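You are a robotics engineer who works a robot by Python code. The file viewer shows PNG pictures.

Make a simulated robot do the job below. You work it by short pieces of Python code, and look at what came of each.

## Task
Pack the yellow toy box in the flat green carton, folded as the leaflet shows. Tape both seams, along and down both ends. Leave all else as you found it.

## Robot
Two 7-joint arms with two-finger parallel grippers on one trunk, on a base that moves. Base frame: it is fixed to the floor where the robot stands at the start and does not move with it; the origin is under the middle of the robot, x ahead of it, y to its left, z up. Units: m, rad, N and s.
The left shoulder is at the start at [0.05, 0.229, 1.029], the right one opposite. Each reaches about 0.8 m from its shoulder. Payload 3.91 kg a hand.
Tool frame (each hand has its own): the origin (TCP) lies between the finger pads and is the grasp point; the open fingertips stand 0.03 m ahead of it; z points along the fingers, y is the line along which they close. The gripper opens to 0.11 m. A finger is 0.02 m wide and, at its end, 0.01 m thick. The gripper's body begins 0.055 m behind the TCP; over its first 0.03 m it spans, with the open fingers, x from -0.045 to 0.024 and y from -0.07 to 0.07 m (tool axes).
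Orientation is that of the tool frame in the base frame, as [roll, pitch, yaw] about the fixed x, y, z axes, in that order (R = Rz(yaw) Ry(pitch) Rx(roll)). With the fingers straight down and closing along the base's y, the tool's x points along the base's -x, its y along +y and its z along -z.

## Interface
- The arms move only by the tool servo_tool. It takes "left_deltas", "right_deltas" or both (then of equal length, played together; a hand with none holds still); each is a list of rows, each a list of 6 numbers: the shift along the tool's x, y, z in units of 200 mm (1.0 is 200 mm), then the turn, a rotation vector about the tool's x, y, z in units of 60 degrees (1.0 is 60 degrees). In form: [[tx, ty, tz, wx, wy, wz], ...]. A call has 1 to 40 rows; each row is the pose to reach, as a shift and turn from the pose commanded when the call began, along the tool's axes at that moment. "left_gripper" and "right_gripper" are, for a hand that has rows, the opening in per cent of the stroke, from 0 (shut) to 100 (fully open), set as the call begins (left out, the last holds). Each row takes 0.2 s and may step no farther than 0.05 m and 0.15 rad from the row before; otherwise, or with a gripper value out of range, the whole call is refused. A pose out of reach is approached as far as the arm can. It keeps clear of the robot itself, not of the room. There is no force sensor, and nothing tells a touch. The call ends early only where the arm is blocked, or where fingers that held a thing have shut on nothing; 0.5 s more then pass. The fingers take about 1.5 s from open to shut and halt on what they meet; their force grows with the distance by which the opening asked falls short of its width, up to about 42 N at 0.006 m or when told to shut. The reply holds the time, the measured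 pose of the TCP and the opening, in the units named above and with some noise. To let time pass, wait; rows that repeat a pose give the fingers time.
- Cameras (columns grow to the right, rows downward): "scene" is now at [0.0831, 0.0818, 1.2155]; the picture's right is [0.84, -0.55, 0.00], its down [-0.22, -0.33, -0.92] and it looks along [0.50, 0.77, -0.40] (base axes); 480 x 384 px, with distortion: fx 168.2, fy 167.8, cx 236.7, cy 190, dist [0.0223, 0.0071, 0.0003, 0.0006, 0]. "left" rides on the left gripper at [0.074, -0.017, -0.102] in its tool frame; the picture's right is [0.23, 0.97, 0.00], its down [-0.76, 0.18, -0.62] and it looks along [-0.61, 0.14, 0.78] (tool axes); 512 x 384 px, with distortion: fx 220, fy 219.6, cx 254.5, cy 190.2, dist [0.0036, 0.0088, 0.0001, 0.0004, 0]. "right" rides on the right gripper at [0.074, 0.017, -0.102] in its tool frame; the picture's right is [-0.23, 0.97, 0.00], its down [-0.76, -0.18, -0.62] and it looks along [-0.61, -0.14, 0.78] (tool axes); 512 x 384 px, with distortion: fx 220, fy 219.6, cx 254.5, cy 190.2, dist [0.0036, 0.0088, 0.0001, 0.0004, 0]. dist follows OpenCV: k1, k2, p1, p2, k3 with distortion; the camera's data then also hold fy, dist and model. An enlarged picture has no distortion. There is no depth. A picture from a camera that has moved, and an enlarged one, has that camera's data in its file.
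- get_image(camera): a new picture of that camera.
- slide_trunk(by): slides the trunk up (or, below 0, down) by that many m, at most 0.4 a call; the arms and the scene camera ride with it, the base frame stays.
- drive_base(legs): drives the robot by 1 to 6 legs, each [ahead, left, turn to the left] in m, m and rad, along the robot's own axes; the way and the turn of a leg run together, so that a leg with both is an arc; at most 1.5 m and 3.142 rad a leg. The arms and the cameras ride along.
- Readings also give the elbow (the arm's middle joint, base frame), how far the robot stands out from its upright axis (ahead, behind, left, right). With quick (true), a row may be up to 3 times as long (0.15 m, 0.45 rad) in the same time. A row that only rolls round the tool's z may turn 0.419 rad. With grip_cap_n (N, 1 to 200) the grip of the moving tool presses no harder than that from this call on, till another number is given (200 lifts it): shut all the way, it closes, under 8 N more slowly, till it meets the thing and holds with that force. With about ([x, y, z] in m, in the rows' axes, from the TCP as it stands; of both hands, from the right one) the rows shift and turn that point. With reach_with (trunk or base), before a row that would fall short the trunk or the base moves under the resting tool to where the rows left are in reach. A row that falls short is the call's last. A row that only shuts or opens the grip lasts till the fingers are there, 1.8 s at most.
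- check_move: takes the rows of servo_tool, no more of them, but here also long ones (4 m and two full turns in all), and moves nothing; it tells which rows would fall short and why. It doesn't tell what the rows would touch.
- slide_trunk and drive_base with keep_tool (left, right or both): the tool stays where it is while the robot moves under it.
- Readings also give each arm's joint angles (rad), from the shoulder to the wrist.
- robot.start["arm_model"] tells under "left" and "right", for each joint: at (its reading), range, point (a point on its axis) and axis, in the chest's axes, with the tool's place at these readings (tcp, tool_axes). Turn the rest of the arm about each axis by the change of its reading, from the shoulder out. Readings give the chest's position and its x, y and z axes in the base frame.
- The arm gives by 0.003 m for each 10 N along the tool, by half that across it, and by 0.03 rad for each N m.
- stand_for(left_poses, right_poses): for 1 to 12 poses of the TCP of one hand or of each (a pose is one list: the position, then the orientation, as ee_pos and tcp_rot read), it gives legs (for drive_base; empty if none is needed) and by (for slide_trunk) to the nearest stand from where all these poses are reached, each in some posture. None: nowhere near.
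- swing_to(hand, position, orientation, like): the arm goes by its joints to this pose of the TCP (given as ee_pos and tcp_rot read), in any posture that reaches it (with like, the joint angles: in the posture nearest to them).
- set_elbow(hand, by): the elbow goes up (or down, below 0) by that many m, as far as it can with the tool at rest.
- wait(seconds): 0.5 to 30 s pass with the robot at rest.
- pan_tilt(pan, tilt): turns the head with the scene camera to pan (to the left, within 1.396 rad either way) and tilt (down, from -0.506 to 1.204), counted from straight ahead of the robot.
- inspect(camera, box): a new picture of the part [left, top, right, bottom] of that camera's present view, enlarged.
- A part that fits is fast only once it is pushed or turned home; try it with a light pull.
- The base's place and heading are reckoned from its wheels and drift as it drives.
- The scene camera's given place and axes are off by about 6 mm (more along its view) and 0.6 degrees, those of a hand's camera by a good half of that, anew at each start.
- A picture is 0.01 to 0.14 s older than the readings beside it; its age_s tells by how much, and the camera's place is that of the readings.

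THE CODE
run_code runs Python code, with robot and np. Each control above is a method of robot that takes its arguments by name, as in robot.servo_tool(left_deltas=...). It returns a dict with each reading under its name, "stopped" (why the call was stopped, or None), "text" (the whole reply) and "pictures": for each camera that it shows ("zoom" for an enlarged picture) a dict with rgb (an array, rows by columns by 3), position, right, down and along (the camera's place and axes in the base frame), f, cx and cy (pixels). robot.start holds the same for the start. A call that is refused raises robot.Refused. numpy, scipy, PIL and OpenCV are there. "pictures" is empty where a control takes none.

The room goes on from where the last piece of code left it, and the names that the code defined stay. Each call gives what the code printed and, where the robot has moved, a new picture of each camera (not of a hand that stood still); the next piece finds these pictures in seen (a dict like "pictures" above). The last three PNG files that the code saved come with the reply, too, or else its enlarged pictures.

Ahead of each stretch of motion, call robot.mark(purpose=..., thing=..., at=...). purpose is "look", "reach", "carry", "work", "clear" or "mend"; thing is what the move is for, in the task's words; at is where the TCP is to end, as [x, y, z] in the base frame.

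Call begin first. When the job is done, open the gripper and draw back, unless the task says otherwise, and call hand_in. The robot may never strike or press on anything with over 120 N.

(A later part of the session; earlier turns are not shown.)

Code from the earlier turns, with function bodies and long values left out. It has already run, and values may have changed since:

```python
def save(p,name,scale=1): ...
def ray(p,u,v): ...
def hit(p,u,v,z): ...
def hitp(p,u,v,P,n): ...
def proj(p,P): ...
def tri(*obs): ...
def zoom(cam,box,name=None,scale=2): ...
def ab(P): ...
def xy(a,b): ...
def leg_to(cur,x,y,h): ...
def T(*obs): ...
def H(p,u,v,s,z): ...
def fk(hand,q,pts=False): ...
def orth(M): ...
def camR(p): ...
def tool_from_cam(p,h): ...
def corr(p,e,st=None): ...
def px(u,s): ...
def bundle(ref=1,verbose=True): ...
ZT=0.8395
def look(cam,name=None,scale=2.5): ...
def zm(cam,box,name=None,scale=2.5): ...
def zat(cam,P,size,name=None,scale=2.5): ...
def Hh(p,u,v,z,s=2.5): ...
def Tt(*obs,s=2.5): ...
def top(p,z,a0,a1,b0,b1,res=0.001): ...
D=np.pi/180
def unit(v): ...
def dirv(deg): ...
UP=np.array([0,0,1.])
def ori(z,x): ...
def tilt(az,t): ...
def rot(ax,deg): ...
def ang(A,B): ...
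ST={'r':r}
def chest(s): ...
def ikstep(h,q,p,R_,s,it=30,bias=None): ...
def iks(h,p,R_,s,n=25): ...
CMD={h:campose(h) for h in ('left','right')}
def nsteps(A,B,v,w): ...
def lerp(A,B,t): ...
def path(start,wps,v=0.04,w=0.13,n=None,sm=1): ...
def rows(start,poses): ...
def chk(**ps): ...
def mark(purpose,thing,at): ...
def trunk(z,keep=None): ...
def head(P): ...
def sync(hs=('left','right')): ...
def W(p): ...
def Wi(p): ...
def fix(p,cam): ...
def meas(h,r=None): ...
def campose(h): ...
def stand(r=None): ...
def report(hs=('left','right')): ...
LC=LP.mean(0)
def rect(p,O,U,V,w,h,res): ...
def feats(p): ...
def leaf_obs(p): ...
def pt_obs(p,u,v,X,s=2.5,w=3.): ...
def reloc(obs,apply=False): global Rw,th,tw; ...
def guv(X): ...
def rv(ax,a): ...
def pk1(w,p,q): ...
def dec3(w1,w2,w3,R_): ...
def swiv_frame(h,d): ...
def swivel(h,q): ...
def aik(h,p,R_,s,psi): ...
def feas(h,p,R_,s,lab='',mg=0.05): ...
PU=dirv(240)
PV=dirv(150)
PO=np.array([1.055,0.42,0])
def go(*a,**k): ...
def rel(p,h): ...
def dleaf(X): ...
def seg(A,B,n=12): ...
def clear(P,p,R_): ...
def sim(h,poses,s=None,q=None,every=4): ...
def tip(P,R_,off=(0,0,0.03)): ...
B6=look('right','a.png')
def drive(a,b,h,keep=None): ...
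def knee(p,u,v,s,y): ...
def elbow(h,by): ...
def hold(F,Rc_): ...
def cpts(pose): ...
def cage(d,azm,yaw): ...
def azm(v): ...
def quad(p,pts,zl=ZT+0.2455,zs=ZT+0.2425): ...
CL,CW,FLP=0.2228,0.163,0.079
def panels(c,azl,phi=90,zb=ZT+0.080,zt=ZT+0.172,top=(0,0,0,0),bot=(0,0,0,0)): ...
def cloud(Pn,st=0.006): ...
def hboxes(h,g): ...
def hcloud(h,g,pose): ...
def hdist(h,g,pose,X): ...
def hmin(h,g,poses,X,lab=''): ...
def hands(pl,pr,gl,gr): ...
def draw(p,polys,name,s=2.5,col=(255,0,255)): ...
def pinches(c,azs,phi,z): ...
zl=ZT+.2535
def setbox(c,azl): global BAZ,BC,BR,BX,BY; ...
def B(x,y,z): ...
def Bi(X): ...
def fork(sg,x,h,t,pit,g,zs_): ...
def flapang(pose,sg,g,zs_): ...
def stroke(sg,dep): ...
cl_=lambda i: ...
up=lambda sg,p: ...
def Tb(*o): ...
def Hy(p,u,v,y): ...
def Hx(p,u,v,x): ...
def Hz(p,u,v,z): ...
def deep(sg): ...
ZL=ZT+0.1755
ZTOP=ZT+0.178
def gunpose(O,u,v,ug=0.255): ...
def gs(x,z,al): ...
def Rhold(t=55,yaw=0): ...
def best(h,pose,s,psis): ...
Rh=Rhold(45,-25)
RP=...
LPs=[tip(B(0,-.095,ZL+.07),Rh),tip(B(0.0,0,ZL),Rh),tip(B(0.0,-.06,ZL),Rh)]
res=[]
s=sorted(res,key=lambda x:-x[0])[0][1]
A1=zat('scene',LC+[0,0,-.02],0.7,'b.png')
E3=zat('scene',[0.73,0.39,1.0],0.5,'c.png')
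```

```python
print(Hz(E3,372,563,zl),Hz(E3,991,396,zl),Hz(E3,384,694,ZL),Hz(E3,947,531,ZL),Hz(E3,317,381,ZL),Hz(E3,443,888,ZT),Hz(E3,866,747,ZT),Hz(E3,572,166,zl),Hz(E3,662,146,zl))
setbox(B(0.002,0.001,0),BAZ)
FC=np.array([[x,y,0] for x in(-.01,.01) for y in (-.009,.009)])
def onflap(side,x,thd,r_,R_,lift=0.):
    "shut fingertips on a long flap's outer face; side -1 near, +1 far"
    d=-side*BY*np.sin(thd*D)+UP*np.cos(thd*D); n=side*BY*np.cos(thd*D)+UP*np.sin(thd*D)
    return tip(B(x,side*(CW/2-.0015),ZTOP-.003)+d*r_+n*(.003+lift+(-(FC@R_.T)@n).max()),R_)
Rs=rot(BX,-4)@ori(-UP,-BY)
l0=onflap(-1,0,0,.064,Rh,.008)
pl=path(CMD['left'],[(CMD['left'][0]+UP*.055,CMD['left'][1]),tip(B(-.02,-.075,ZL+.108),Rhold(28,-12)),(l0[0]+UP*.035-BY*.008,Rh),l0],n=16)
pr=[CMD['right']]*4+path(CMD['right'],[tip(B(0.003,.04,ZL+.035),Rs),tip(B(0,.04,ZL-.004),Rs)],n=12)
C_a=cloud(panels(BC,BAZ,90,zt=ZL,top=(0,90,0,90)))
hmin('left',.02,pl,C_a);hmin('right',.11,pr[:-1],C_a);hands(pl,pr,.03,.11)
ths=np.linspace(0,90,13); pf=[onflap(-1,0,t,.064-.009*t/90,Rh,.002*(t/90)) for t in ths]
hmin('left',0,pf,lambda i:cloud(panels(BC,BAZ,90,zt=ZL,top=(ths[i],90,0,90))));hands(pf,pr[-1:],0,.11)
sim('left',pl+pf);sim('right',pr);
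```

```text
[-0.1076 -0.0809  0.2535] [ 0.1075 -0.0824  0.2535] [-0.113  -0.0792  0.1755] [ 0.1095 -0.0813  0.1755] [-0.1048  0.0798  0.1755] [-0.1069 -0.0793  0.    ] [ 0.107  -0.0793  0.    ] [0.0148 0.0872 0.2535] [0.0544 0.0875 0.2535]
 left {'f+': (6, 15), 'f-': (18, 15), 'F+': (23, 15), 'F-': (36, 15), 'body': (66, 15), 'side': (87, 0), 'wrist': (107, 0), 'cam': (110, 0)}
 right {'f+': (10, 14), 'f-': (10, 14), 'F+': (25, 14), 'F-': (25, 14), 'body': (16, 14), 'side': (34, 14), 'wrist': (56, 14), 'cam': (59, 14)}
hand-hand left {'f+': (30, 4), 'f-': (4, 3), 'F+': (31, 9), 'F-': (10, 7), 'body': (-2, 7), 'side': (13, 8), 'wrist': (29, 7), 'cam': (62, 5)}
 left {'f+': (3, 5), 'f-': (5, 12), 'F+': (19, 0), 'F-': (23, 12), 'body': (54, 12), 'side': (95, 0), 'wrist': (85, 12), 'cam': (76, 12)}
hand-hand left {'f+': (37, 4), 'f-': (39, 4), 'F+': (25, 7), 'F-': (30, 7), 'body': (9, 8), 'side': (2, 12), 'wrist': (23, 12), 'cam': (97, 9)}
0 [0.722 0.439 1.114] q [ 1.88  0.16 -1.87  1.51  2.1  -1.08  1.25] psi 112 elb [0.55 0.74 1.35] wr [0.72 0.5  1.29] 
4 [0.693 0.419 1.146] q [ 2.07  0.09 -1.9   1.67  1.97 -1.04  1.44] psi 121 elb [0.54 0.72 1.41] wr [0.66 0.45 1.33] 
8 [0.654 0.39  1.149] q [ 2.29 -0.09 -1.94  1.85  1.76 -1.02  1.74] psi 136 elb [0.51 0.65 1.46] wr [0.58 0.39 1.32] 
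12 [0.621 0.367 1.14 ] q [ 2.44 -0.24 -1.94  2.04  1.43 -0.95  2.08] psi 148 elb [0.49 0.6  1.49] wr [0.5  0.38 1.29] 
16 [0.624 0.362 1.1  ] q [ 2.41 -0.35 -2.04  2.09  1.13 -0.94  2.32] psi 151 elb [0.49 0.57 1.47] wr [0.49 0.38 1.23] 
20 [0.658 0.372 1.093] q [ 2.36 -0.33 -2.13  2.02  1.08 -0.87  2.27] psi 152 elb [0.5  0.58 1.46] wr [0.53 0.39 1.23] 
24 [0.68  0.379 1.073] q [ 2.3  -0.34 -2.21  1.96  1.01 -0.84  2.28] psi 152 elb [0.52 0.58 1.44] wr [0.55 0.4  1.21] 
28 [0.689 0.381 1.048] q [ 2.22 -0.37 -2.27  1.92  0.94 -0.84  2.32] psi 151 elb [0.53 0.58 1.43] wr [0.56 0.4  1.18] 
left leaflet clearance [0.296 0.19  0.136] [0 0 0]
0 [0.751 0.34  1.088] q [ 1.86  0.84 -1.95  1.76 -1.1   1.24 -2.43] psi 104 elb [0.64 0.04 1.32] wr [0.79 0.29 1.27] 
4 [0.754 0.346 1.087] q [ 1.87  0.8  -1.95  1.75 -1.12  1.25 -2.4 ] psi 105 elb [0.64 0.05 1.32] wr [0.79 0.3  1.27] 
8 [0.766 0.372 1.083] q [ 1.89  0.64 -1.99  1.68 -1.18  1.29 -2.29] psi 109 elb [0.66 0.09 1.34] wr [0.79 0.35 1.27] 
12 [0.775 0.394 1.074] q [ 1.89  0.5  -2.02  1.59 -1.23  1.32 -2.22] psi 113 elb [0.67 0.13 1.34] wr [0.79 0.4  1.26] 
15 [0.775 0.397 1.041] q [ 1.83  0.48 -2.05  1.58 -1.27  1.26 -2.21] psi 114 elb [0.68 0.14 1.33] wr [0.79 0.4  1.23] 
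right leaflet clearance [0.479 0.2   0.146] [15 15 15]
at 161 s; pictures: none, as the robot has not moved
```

```python
def qpsi(h,psi,pose=None,q=None):
    q=np.array(ST['r'][h+'_joint angles'] if q is None else q); p0=swivel(h,q)
    for ps in np.linspace(p0,psi,12): q=min(aik(h,*(pose or CMD[h]),stand(),ps),key=lambda x:np.linalg.norm(x[1]-q))[1]
    return q,fk(h,q,True)[2][3][2]+stand()[3]
Rh=Rhold(50,-25); Rs=rot(BX,-8)@ori(-UP,-BY)
l0=onflap(-1,0,0,.064,Rh,.008)
pl=path(CMD['left'],[(CMD['left'][0]+UP*.055-BX*.01,CMD['left'][1]),tip(B(-.025,-.075,ZL+.108),Rhold(30,-14)),(l0[0]+UP*.035-BY*.008,Rh),l0],n=16)
pr=[CMD['right']]*8+path(CMD['right'],[tip(B(0.003,.04,ZL+.035),Rs),tip(B(0,.04,ZL-.003),Rs)],n=8)
hmin('left',.0,pl,C_a);hmin('right',.11,pr[:-1],C_a);hands(pl[3:],pr[3:],.01,.10)
pf=[onflap(-1,0,t,.064-.009*t/90,Rh,.002*(t/90)) for t in ths];hands(pf,pr[-1:],0,.11)
for psi in (45,60):
    q,z=qpsi('left',psi); print(psi,q.round(2),z); sim('left',pl+pf,q=q,every=8)
```

```text
left {'f+': (10, 15), 'f-': (13, 15), 'F+': (27, 15), 'F-': (33, 15), 'body': (66, 15), 'side': (87, 0), 'wrist': (108, 0), 'cam': (111, 0)}
 right {'f+': (16, 14), 'f-': (16, 14), 'F+': (21, 14), 'F-': (21, 14), 'body': (16, 14), 'side': (38, 14), 'wrist': (60, 14), 'cam': (75, 14)}
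hand-hand left {'f+': (38, 1), 'f-': (23, 1), 'F+': (47, 7), 'F-': (34, 1), 'body': (14, 5), 'side': (38, 6), 'wrist': (51, 5), 'cam': (83, 2)}
hand-hand left {'f+': (50, 4), 'f-': (52, 4), 'F+': (43, 6), 'F-': (47, 6), 'body': (27, 8), 'side': (19, 11), 'wrist': (40, 12), 'cam': (116, 8)}
45 [ 1.08  0.03 -0.91  1.51  1.16 -1.83  1.28] 1.1284398808241514
0 [0.72  0.444 1.115] q [ 1.13  0.02 -0.88  1.52  1.2  -1.87  1.3 ] psi 45 elb [0.55 0.7  1.14] wr [0.72 0.51 1.29] 
8 [0.651 0.396 1.148] q [ 1.3  -0.08 -1.18  1.9   0.93 -2.01  1.51] psi 63 elb [0.57 0.67 1.19] wr [0.57 0.4  1.32] 
16 [0.623 0.363 1.098] q [ 1.34 -0.08 -1.6   2.12  0.49 -1.82  1.64] psi 79 elb [0.57 0.67 1.19] wr [0.48 0.38 1.22] 
24 [0.678 0.379 1.071] q [ 1.32  0.02 -1.64  2.    0.44 -1.62  1.56] psi 80 elb [0.57 0.7  1.19] wr [0.53 0.4  1.19] 
28 [0.688 0.382 1.046] q [ 1.29  0.03 -1.68  1.96  0.4  -1.56  1.57] psi 81 elb [0.57 0.7  1.18] wr [0.54 0.4  1.17] 
left leaflet clearance [0.181 0.159 0.134] [0 0 0]
60 [ 1.23  0.12 -1.12  1.51  1.36 -1.65  1.34] 1.1687223349918374
0 [0.72  0.444 1.115] q [ 1.27  0.12 -1.09  1.52  1.4  -1.7   1.35] psi 60 elb [0.56 0.73 1.18] wr [0.72 0.51 1.29] 
8 [0.651 0.396 1.148] q [ 1.47 -0.02 -1.32  1.9   1.1  -1.84  1.62] psi 77 elb [0.58 0.69 1.24] wr [0.57 0.4  1.32] 
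16 [0.623 0.363 1.098] q [ 1.5  -0.1  -1.69  2.12  0.6  -1.74  1.79] psi 90 elb [0.58 0.67 1.24] wr [0.48 0.38 1.22] 
24 [0.678 0.379 1.071] q [ 1.48 -0.   -1.74  2.    0.54 -1.54  1.7 ] psi 91 elb [0.58 0.7  1.23] wr [0.53 0.4  1.19] 
28 [0.688 0.382 1.046] q [ 1.44  0.01 -1.79  1.96  0.49 -1.49  1.71] psi 91 elb [0.58 0.7  1.22] wr [0.54 0.4  1.17] 
left leaflet clearance [0.196 0.165 0.134] [0 0 0]
at 161 s; pictures: none, as the robot has not moved
```

```python
mark('reach','long flaps of the carton',l0[0])
elbow('left',qpsi('left',62)[1]-ST['r']['left_elbow'][2])
go(left=pl,right=pr[:8],lg=0,quiet=True) if False else None
go(left=pl,right=pr,lg=0,rg=0.11)
elbow('left',qpsi('left',42)[1]-ST['r']['left_elbow'][2]); report(['left'])
E3=zat('scene',[0.73,0.39,1.0],0.5,'c.png'); E2=look('right','b.png')
```

```text
elbow None [] psi 61 [ 1.25  0.12 -1.14  1.5   1.38 -1.64  1.34]
left cmd [0.6151 0.3604 1.0978] | meas [ 0.5 -1.3 -1. ] cam [ 2.1 -1.2 -1. ] fk [ 2.9 -2.9 -1.1] rot [-0.1  0.   0.2] open 0.0 elb [0.58 0.65 1.28] q [ 1.63 -0.14 -1.75  2.11  0.7  -1.67  1.91]
right cmd [0.7768 0.3976 1.0417] | meas [-1.1 -1.1  1.4] cam [ 0.2 -0.   0.4] fk [ 1.4 -3.3  0.1] rot [-0.   0.1 -0.1] open 0.1094 elb [0.68 0.15 1.32] q [ 1.82  0.46 -2.04  1.51 -1.2   1.33 -2.28]
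t 165.9 stand [ 0.2772  0.4103 13.2464  1.2614]
elbow None [] psi 41 [ 0.77 -0.17 -1.33  2.11 -0.04 -1.98  1.05]
left cmd [0.6151 0.3604 1.0978] | meas [ 0.3 -0.2 -1.1] cam [ 1.1 -0.7 -0.6] fk [ 2.1 -3.2  1.4] rot [-0.1  0.2  0.2] open 0.0 elb [0.49 0.63 1.05] q [ 0.77 -0.17 -1.33  2.11 -0.04 -1.98  1.05]
t 167.7 stand [ 0.2772  0.4103 13.2464  1.2628]
at 168 s; pictures: scene, right, left, c.png, b.png
```

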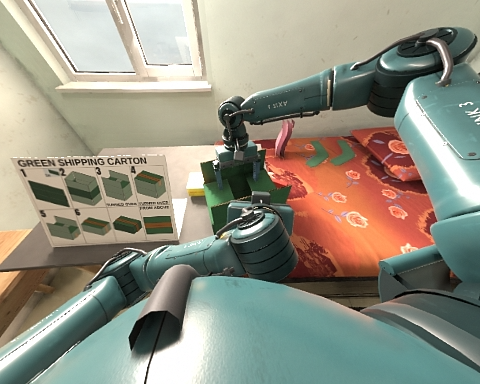

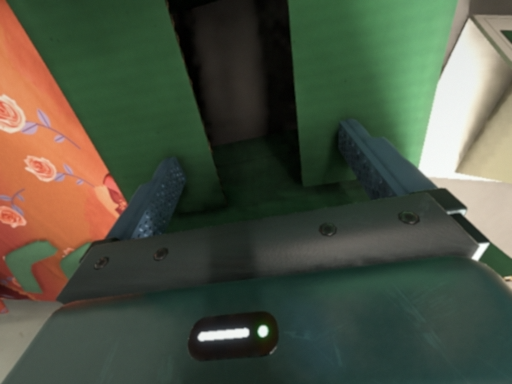

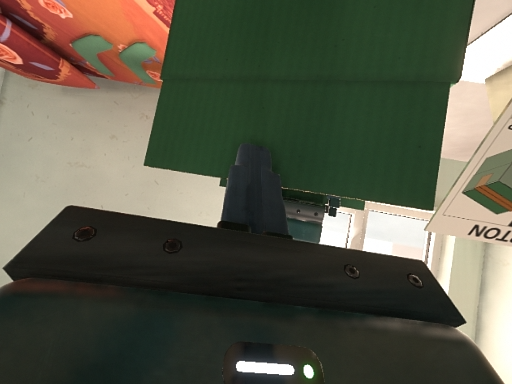

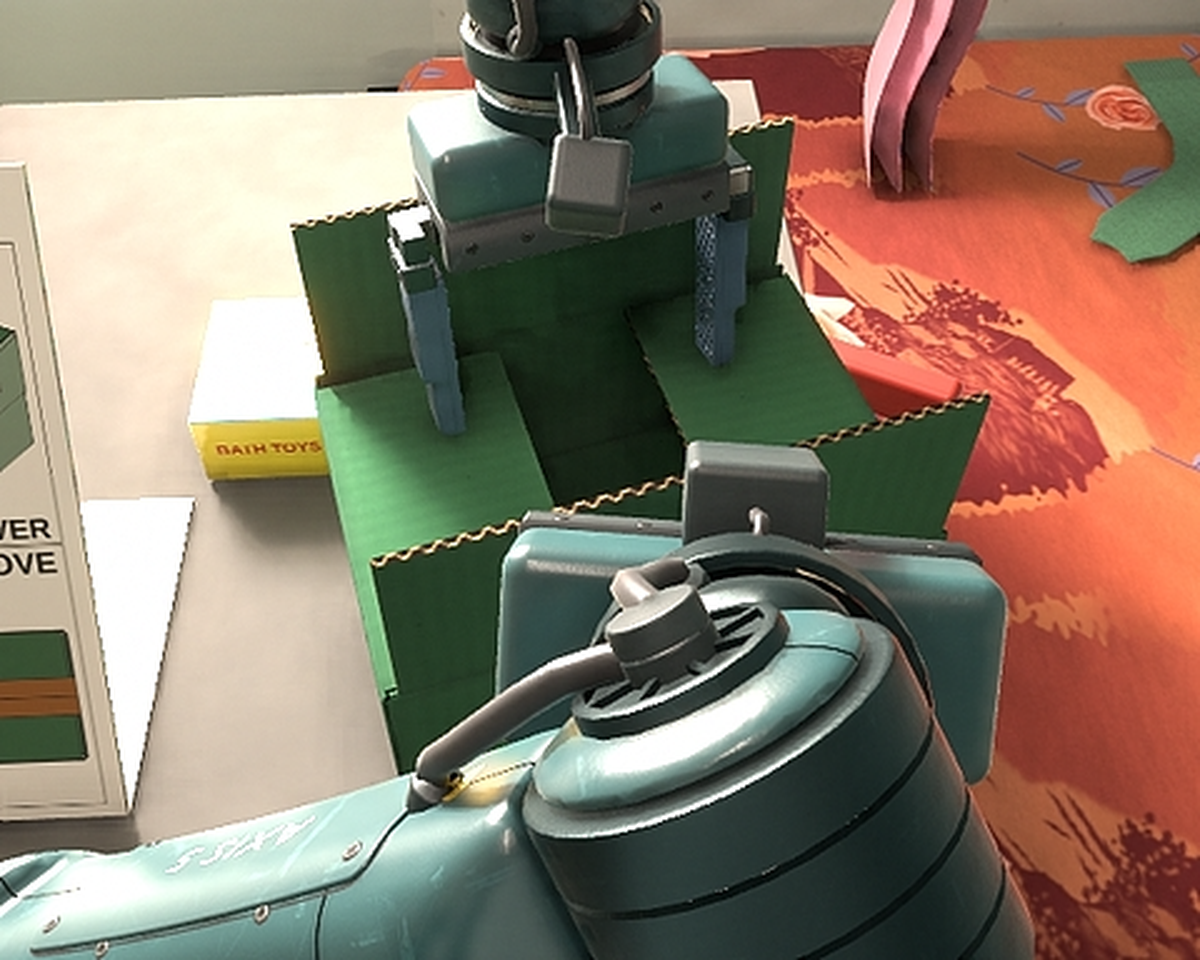

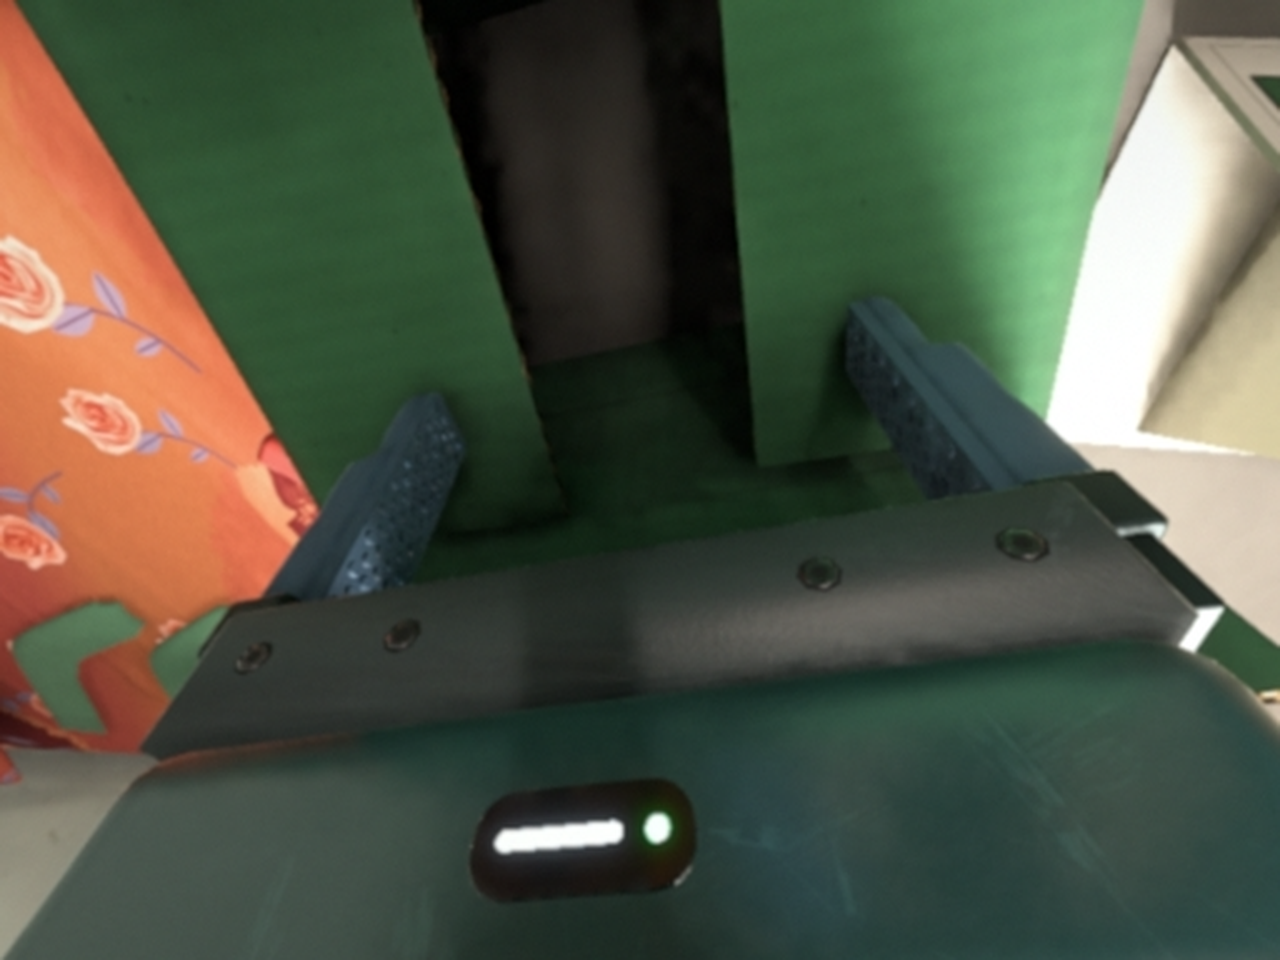

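```python
mark('work','long flaps of the carton',pf[-1][0])
go(left=pf[:7])
E3=zat('scene',[0.73,0.39,1.0],0.5); draw(E3,panels(BC,BAZ,90,zt=ZL,top=(45,90,0,90)),'a.png'); E1=look('left'); draw(E1,panels(BC,BAZ,90,zt=ZL,top=(45,90,0,90)),'b.png',2)
```

```text
left cmd [0.6698 0.3765 1.0815] | meas [-1.6 -0.7  0.6] cam [ 0.8 -0.5  0.5] fk [ 1.3 -2.4  2.7] rot [-0.1 -0.   0.1] open 0.0 elb [0.5  0.65 1.05] q [ 0.78 -0.09 -1.25  2.01  0.01 -1.81  0.99]
t 169.5 stand [ 0.2772  0.4103 13.2464  1.2629]
at 169 s; pictures: scene, left, a.png, b.png
```

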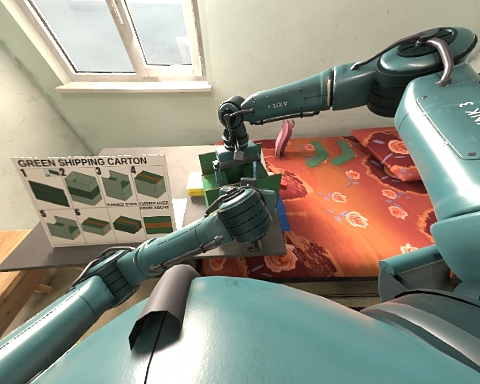

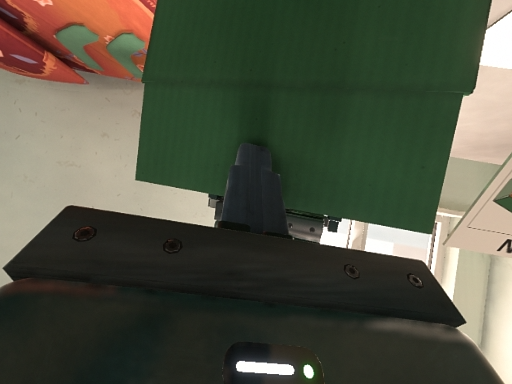

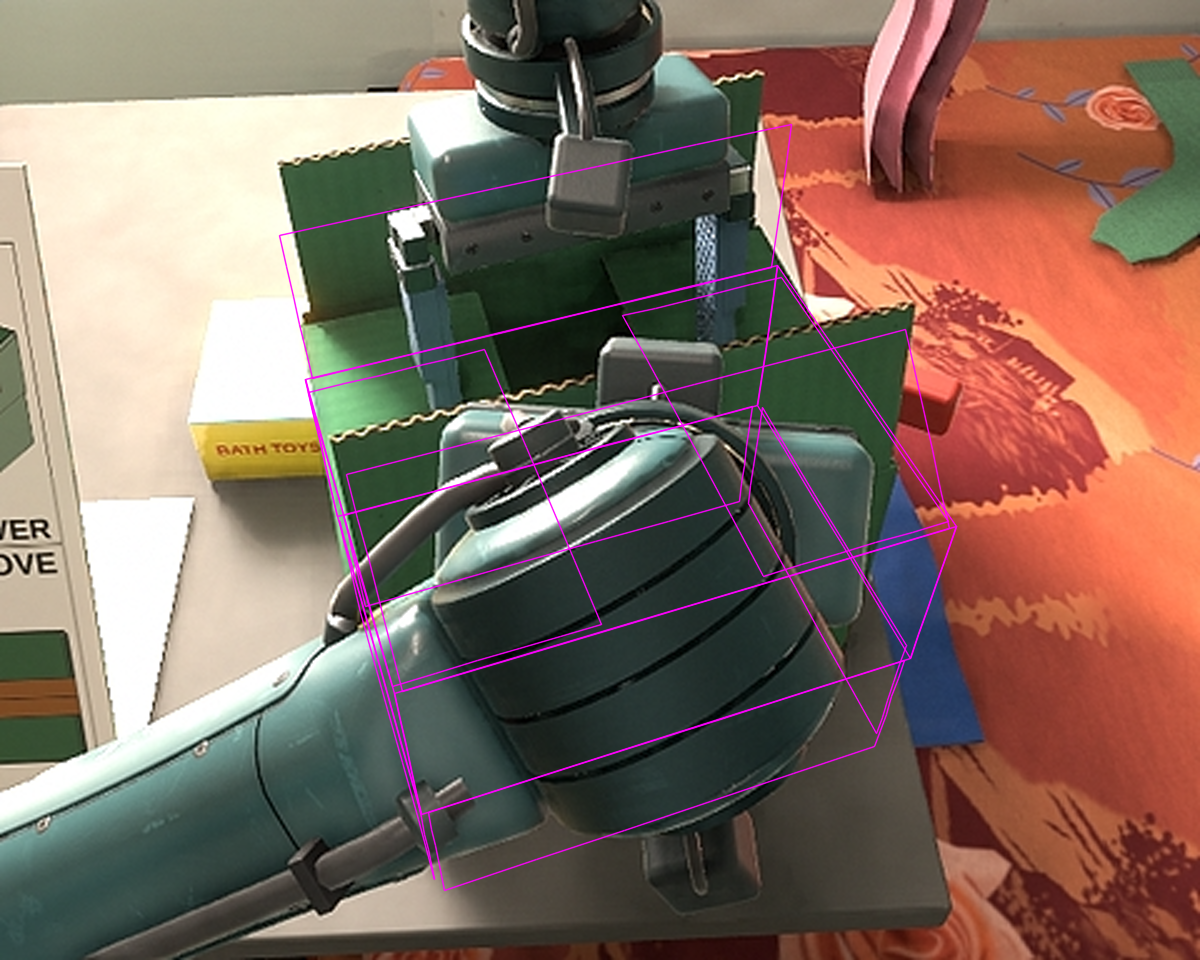

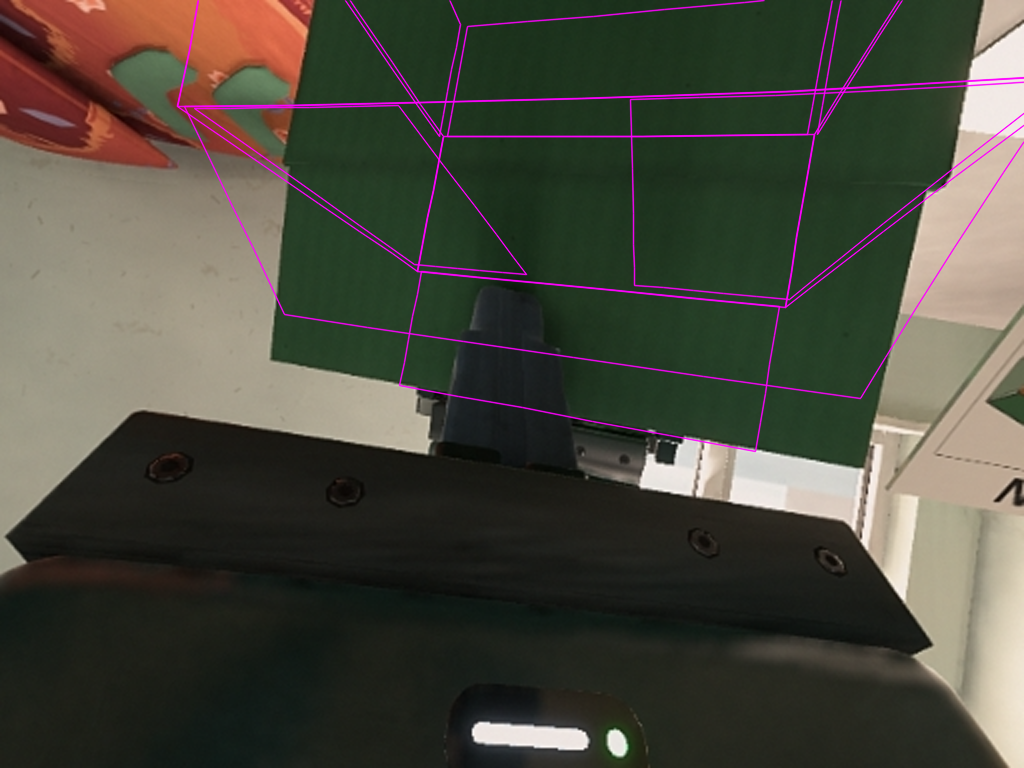

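```python
E3=zat('scene',[0.76,0.39,1.0],0.42,'a.png'); E2=look('right','b.png')
E1=look('left')
E0=zat('scene',[0.73,0.39,1.0],0.5)
print('near flap top L',Tb((E0,331,440),(E1,867*1.25,467*1.25)),'R',Tb((E0,914,305),(E1,271*1.25,360*1.25)))
print('near hinge L',Hx(E1,946*1.25,186*1.25,-.113),'R',Hx(E1,282*1.25,164*1.25,.111))
print('far top',Hz(E0,278,165,zl),Hz(E0,763,73,zl),'far hinge',Hz(E0,303,316,ZL))
```

```text
near flap top L (array([-0.1117, -0.0274,  0.2514]), 0.0006) R (array([ 0.1035, -0.0334,  0.2522]), 0.0003)
near hinge L [-0.113  -0.0431  0.1749] R [ 0.111  -0.0399  0.1704]
far top [-0.1009  0.1275  0.2535] [0.1143 0.1218 0.2535] far hinge [-0.1048  0.1215  0.1755]
at 169 s; pictures: a.png, b.png
```

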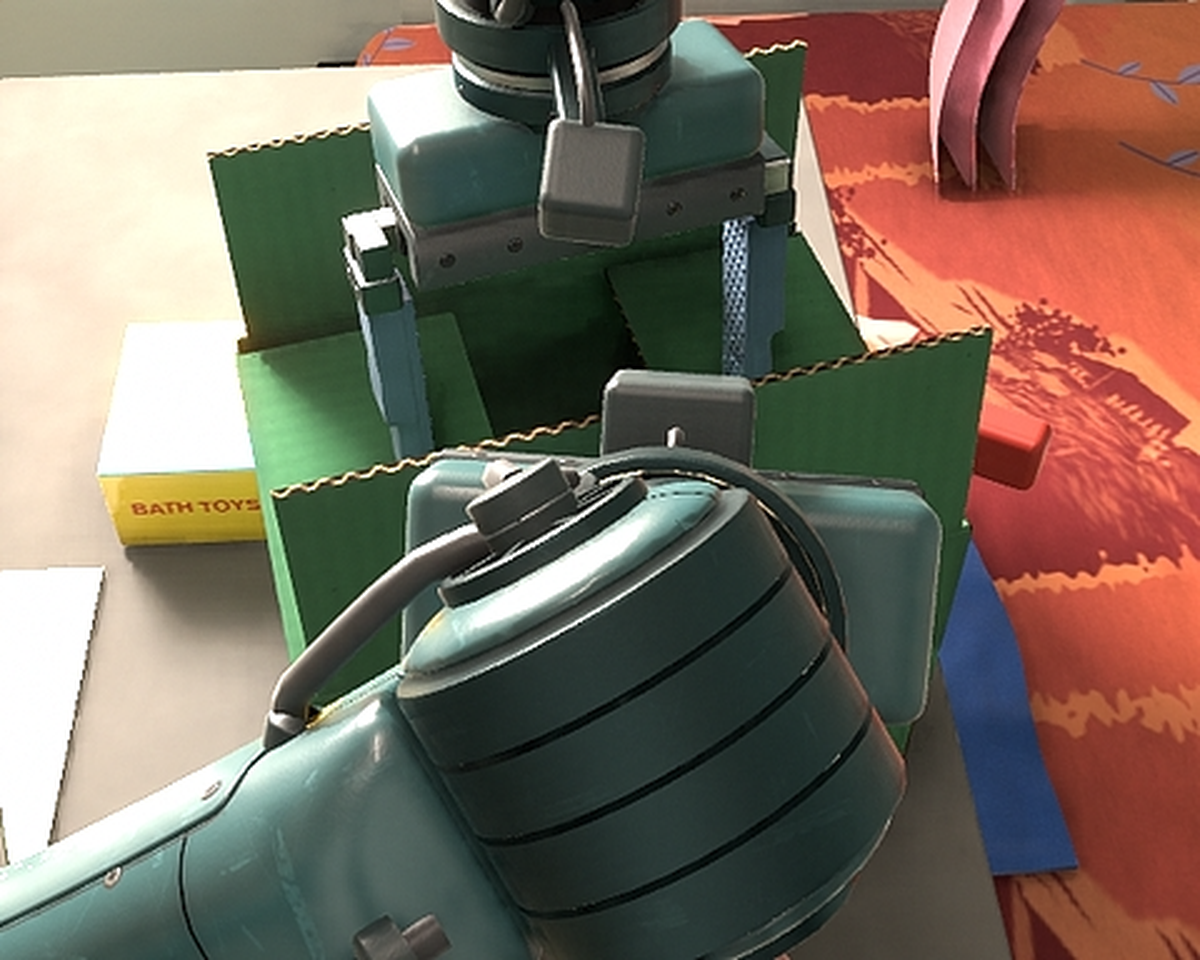

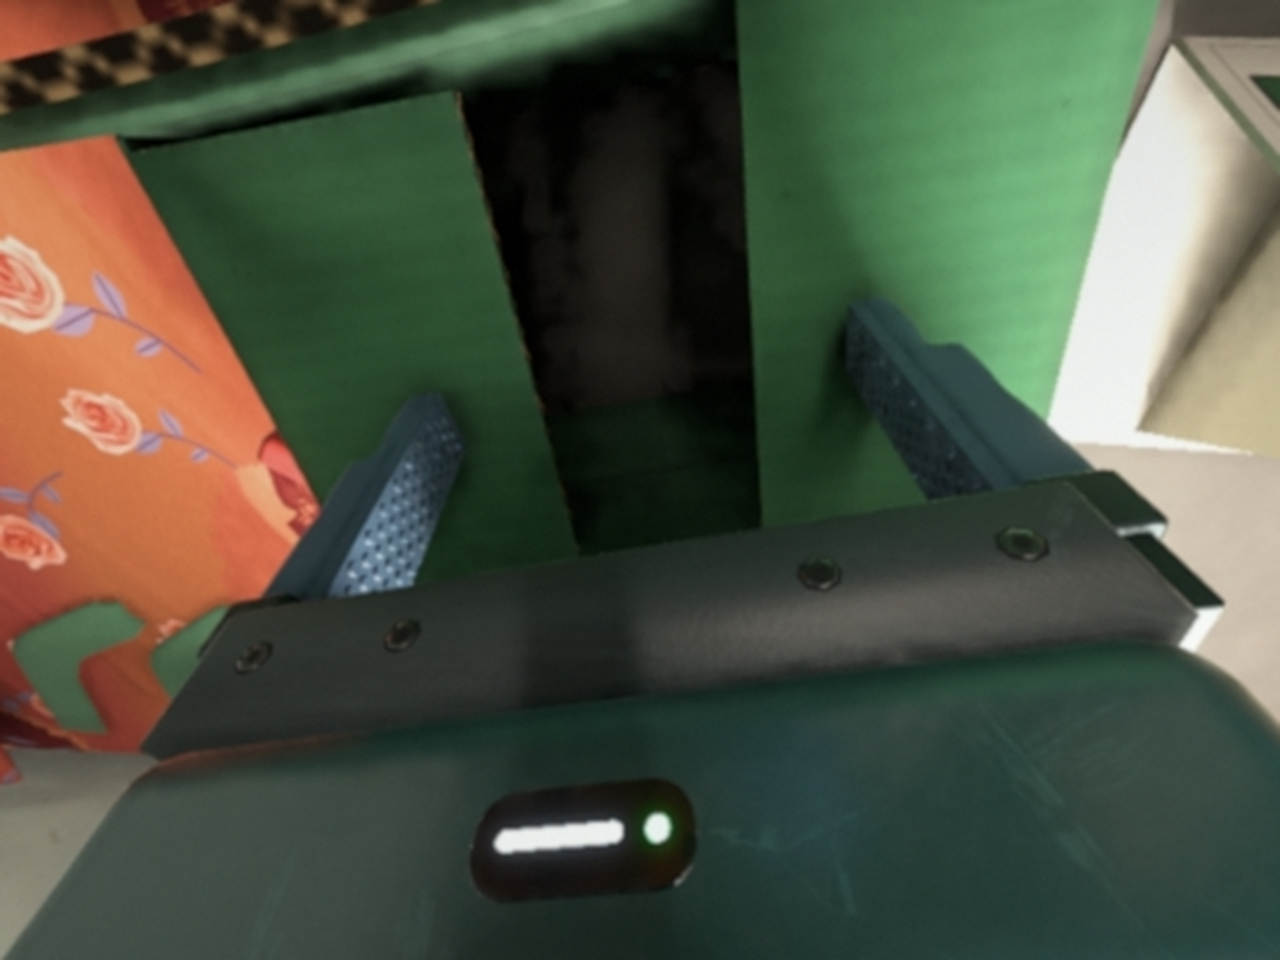

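```python
setbox(B(0.001,0.040,0),BAZ-1.5)
def guncloud(pose,ug=.255):
    u=-pose[1][:,2]; w=pose[1][:,0]; v=np.cross(u,w); O=pose[0]-ug*u-.032*v; t=np.linspace(0,2*np.pi,40)
    P2=np.vstack([np.c_[.1047+.055*np.cos(t),.06+.055*np.sin(t)],np.c_[.0126*np.cos(t),.0126*np.sin(t)],[[.011,.025],[.182,.073],[.182,.02]]])
    H2=np.array([[a,b] for a in np.linspace(.17,.295,14) for b in (.021,.043)])
    return np.vstack([O+P2[:,:1]*u+P2[:,1:]*v+k*w for k in (-.03,0,.03)]+[O+H2[:,:1]*u+H2[:,1:]*v+k*w for k in (-.018,.018)])
print('gun to leaflet',[round(dleaf(guncloud(gs(x,ZTOP-.06,a))).min(),3) for x,a in ((-.14,12),(-.135,8),(-.14,20))])
pr=path(CMD['right'],[(CMD['right'][0]+UP*.012,Rs),tip(B(0,.036,ZL+.009),Rs),tip(B(0,.036,ZL-.028),rot(BX,-3)@ori(-UP,-BY))],v=.012)
pl=path(CMD['left'],[onflap(-1,0,0,.069,Rh,.004)],n=3)
hmin('right',.11,pr[-1:],cloud(panels(BC,BAZ,87,zt=ZL,top=(0,125,0,125))))
pf=[onflap(-1,0,t,.069-.014*t/90,Rh,.002*(t/90)) for t in ths];hands(pf,pr[-1:],0,.11)
hmin('right',.11,pr[-1:]*13,lambda i:cloud(panels(BC,BAZ,87,zt=ZL,top=(ths[i],125,0,125))[1:2]))
```

```text
gun to leaflet [np.float64(0.005), np.float64(0.008), np.float64(0.0)]
 right {'f+': (5, 0), 'f-': (7, 0), 'F+': (24, 0), 'F-': (27, 0), 'body': (15, 0), 'side': (-1, 0), 'wrist': (21, 0), 'cam': (26, 0)}
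hand-hand left {'f+': (11, 4), 'f-': (13, 4), 'F+': (7, 5), 'F-': (10, 6), 'body': (2, 11), 'side': (4, 12), 'wrist': (28, 12), 'cam': (88, 9)}
 right {'f+': (30, 12), 'f-': (30, 12), 'F+': (29, 12), 'F-': (29, 12), 'body': (34, 8), 'side': (84, 8), 'wrist': (57, 5), 'cam': (19, 2)}
at 169 s; pictures: none, as the robot has not moved
```

```python
import time
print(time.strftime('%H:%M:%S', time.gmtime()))
report()
print(BC,BAZ)
p=look('scene','s')
pl_=look('left','l')
pr_=look('right','r')
import inspect
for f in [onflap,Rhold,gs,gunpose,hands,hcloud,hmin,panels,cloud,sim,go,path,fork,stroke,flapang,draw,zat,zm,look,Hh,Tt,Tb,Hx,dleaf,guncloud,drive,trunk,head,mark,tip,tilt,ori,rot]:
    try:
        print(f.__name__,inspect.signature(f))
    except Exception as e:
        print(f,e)
```

```text
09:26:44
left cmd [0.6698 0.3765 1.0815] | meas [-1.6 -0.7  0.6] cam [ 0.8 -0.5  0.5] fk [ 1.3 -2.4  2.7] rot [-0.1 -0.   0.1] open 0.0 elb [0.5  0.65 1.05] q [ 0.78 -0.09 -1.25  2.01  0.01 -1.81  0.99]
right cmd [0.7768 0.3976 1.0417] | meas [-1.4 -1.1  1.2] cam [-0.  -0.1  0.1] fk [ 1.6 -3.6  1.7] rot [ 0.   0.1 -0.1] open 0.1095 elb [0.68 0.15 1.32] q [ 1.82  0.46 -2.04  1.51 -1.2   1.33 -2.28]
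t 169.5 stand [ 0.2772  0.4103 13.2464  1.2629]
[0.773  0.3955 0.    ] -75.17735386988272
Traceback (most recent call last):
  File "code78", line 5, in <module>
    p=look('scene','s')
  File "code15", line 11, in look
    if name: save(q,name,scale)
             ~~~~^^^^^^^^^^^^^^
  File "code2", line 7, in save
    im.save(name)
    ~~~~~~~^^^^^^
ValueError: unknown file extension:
at 169 s; pictures: none, as the robot has not moved
```

```python
p=look('scene','s.png')
pl_=look('left','l.png')
pr_=look('right','r.png')
import inspect
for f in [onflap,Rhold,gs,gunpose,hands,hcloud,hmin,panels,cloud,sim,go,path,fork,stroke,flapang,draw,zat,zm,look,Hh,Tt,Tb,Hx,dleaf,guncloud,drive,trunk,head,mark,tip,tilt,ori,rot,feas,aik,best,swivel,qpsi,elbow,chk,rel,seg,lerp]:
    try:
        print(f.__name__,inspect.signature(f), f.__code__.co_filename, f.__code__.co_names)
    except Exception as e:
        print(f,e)
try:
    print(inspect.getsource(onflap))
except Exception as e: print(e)
```

```text
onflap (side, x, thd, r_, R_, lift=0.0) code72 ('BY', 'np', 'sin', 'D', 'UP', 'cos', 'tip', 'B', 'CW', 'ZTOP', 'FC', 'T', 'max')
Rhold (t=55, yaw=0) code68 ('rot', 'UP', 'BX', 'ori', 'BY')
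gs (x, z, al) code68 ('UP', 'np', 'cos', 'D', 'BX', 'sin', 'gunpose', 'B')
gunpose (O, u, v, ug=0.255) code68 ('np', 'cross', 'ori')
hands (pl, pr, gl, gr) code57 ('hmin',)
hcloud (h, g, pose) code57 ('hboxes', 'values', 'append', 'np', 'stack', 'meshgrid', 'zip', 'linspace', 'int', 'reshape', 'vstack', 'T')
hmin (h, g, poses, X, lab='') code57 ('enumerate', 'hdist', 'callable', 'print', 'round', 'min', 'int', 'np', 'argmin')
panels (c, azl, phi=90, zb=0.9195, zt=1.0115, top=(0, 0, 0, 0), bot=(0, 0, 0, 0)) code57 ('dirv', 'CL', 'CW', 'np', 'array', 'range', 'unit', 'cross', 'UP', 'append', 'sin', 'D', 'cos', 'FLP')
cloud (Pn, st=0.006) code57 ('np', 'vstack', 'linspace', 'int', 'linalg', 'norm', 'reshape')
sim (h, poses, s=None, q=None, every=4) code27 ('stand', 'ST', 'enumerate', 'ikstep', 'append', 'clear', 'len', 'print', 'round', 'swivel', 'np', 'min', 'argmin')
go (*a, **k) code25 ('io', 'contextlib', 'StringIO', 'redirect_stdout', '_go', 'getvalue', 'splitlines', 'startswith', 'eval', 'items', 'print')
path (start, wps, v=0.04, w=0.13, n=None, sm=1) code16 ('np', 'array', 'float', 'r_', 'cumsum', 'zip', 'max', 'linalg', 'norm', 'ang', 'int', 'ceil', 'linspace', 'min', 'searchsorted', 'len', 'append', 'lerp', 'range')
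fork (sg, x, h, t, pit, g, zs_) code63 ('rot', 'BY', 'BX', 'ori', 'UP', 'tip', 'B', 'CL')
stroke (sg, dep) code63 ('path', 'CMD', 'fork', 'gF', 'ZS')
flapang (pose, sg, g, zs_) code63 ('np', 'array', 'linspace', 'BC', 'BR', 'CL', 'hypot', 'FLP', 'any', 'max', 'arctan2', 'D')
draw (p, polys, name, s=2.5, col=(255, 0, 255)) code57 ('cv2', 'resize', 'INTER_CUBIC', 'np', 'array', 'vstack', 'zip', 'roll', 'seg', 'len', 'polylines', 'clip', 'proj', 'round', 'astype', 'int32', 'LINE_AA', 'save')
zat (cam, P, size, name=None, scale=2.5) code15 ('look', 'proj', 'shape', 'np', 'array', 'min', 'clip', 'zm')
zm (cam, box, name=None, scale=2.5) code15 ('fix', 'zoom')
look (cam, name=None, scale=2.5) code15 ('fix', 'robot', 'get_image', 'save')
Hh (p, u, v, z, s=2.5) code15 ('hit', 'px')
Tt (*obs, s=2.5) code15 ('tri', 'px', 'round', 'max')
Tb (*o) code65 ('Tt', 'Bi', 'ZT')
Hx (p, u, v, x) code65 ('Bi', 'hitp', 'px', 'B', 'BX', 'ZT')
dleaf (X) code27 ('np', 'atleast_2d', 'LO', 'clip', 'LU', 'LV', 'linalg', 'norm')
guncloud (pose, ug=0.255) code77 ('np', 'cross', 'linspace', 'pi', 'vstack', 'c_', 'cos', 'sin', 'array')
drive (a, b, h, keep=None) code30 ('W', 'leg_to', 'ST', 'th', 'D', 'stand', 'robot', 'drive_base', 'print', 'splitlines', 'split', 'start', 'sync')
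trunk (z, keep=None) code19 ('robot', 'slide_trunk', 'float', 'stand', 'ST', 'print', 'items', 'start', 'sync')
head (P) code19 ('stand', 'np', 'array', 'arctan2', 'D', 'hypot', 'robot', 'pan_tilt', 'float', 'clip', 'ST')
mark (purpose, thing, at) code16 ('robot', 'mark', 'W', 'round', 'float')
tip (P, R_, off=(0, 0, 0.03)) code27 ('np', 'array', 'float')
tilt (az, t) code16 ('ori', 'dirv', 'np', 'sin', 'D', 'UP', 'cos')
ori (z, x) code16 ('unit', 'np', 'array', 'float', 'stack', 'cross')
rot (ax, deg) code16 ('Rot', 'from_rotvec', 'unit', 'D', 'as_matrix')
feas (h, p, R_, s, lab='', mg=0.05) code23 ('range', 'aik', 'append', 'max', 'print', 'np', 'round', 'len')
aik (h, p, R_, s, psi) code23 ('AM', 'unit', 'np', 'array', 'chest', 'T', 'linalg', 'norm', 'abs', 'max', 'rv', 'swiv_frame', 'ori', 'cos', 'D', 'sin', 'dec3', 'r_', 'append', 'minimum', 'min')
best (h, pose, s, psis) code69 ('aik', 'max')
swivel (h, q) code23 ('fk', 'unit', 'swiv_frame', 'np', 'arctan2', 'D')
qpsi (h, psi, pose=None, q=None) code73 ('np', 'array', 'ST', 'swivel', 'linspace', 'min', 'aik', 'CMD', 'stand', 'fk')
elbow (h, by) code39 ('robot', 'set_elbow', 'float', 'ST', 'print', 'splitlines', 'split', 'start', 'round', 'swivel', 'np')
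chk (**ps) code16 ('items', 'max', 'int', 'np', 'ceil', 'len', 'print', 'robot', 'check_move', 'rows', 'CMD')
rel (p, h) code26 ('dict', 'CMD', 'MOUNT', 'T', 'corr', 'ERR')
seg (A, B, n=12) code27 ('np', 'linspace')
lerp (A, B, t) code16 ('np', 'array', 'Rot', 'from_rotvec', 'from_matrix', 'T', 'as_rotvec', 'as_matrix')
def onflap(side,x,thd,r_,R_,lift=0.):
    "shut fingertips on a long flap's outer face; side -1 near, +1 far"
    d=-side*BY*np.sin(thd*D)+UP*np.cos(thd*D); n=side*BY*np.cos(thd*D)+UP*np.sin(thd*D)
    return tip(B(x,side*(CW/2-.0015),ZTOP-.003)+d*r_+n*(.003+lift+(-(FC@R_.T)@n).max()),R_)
at 169 s; pictures: s.png, l.png, r.png
```

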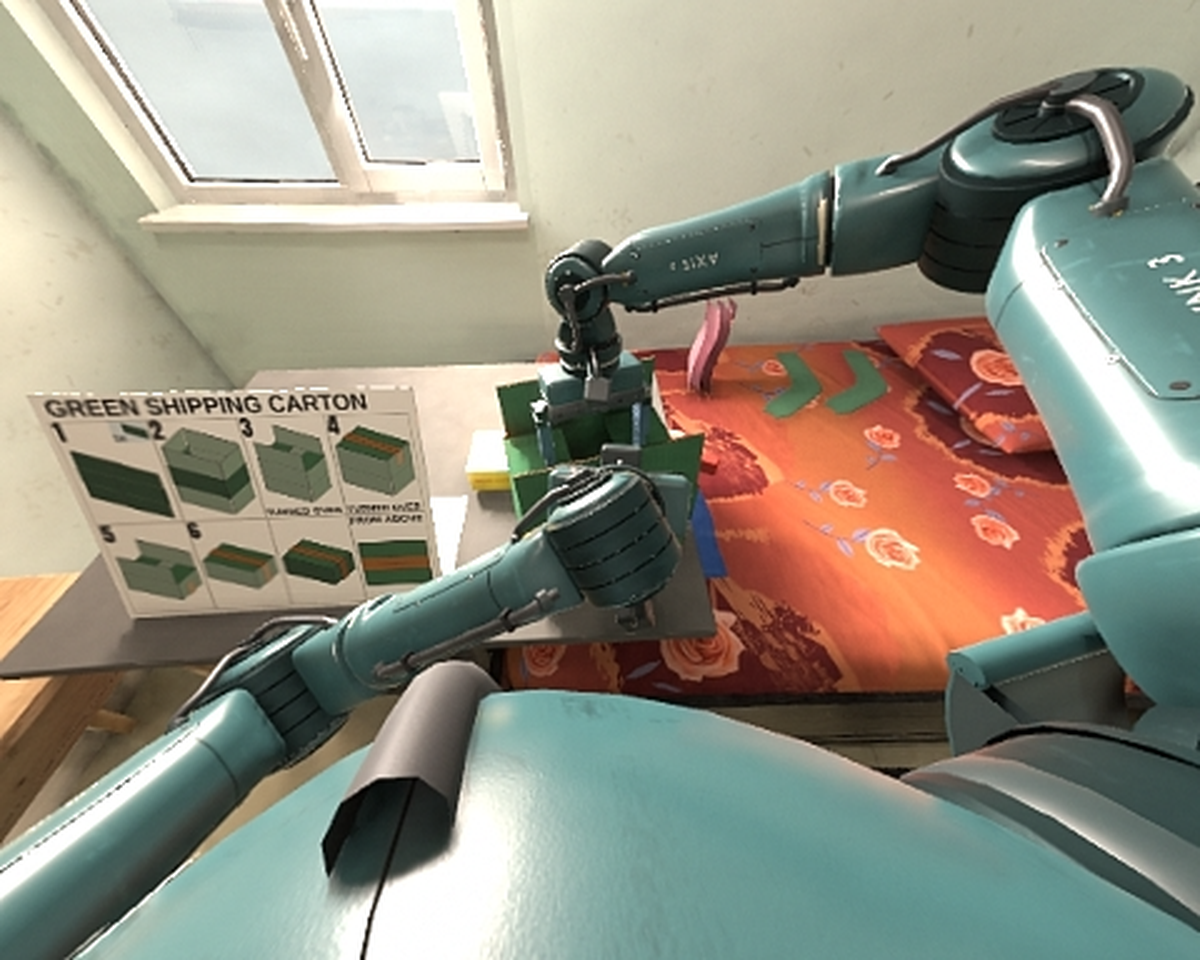

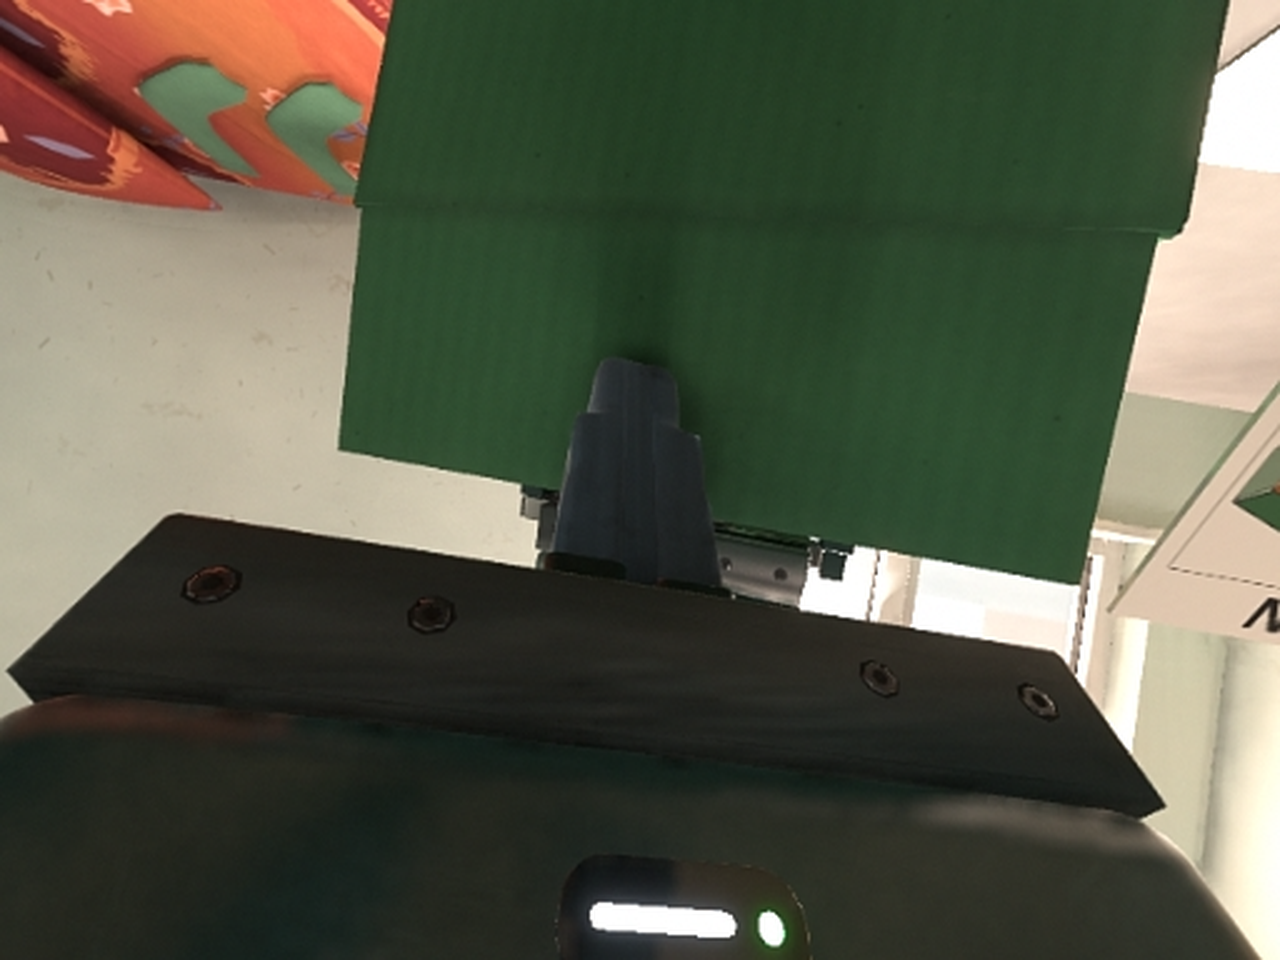

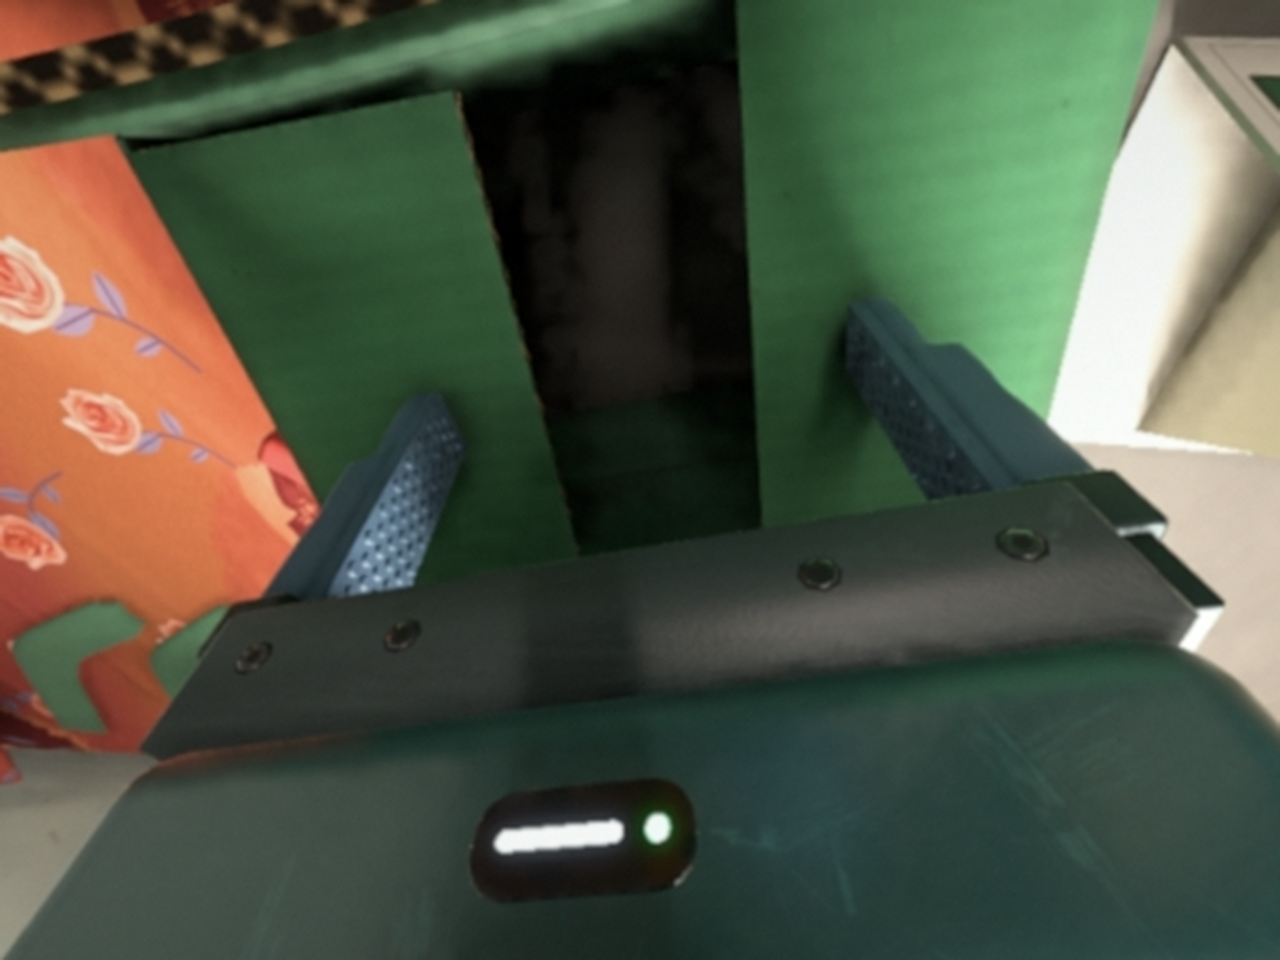

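```python
print(FC)
z=zat('scene',LC+[0,0,-.02],0.55,'z.png')
```

```text
[[-0.01  -0.009  0.   ]
 [-0.01   0.009  0.   ]
 [ 0.01  -0.009  0.   ]
 [ 0.01   0.009  0.   ]]
at 169 s; pictures: z.png
```

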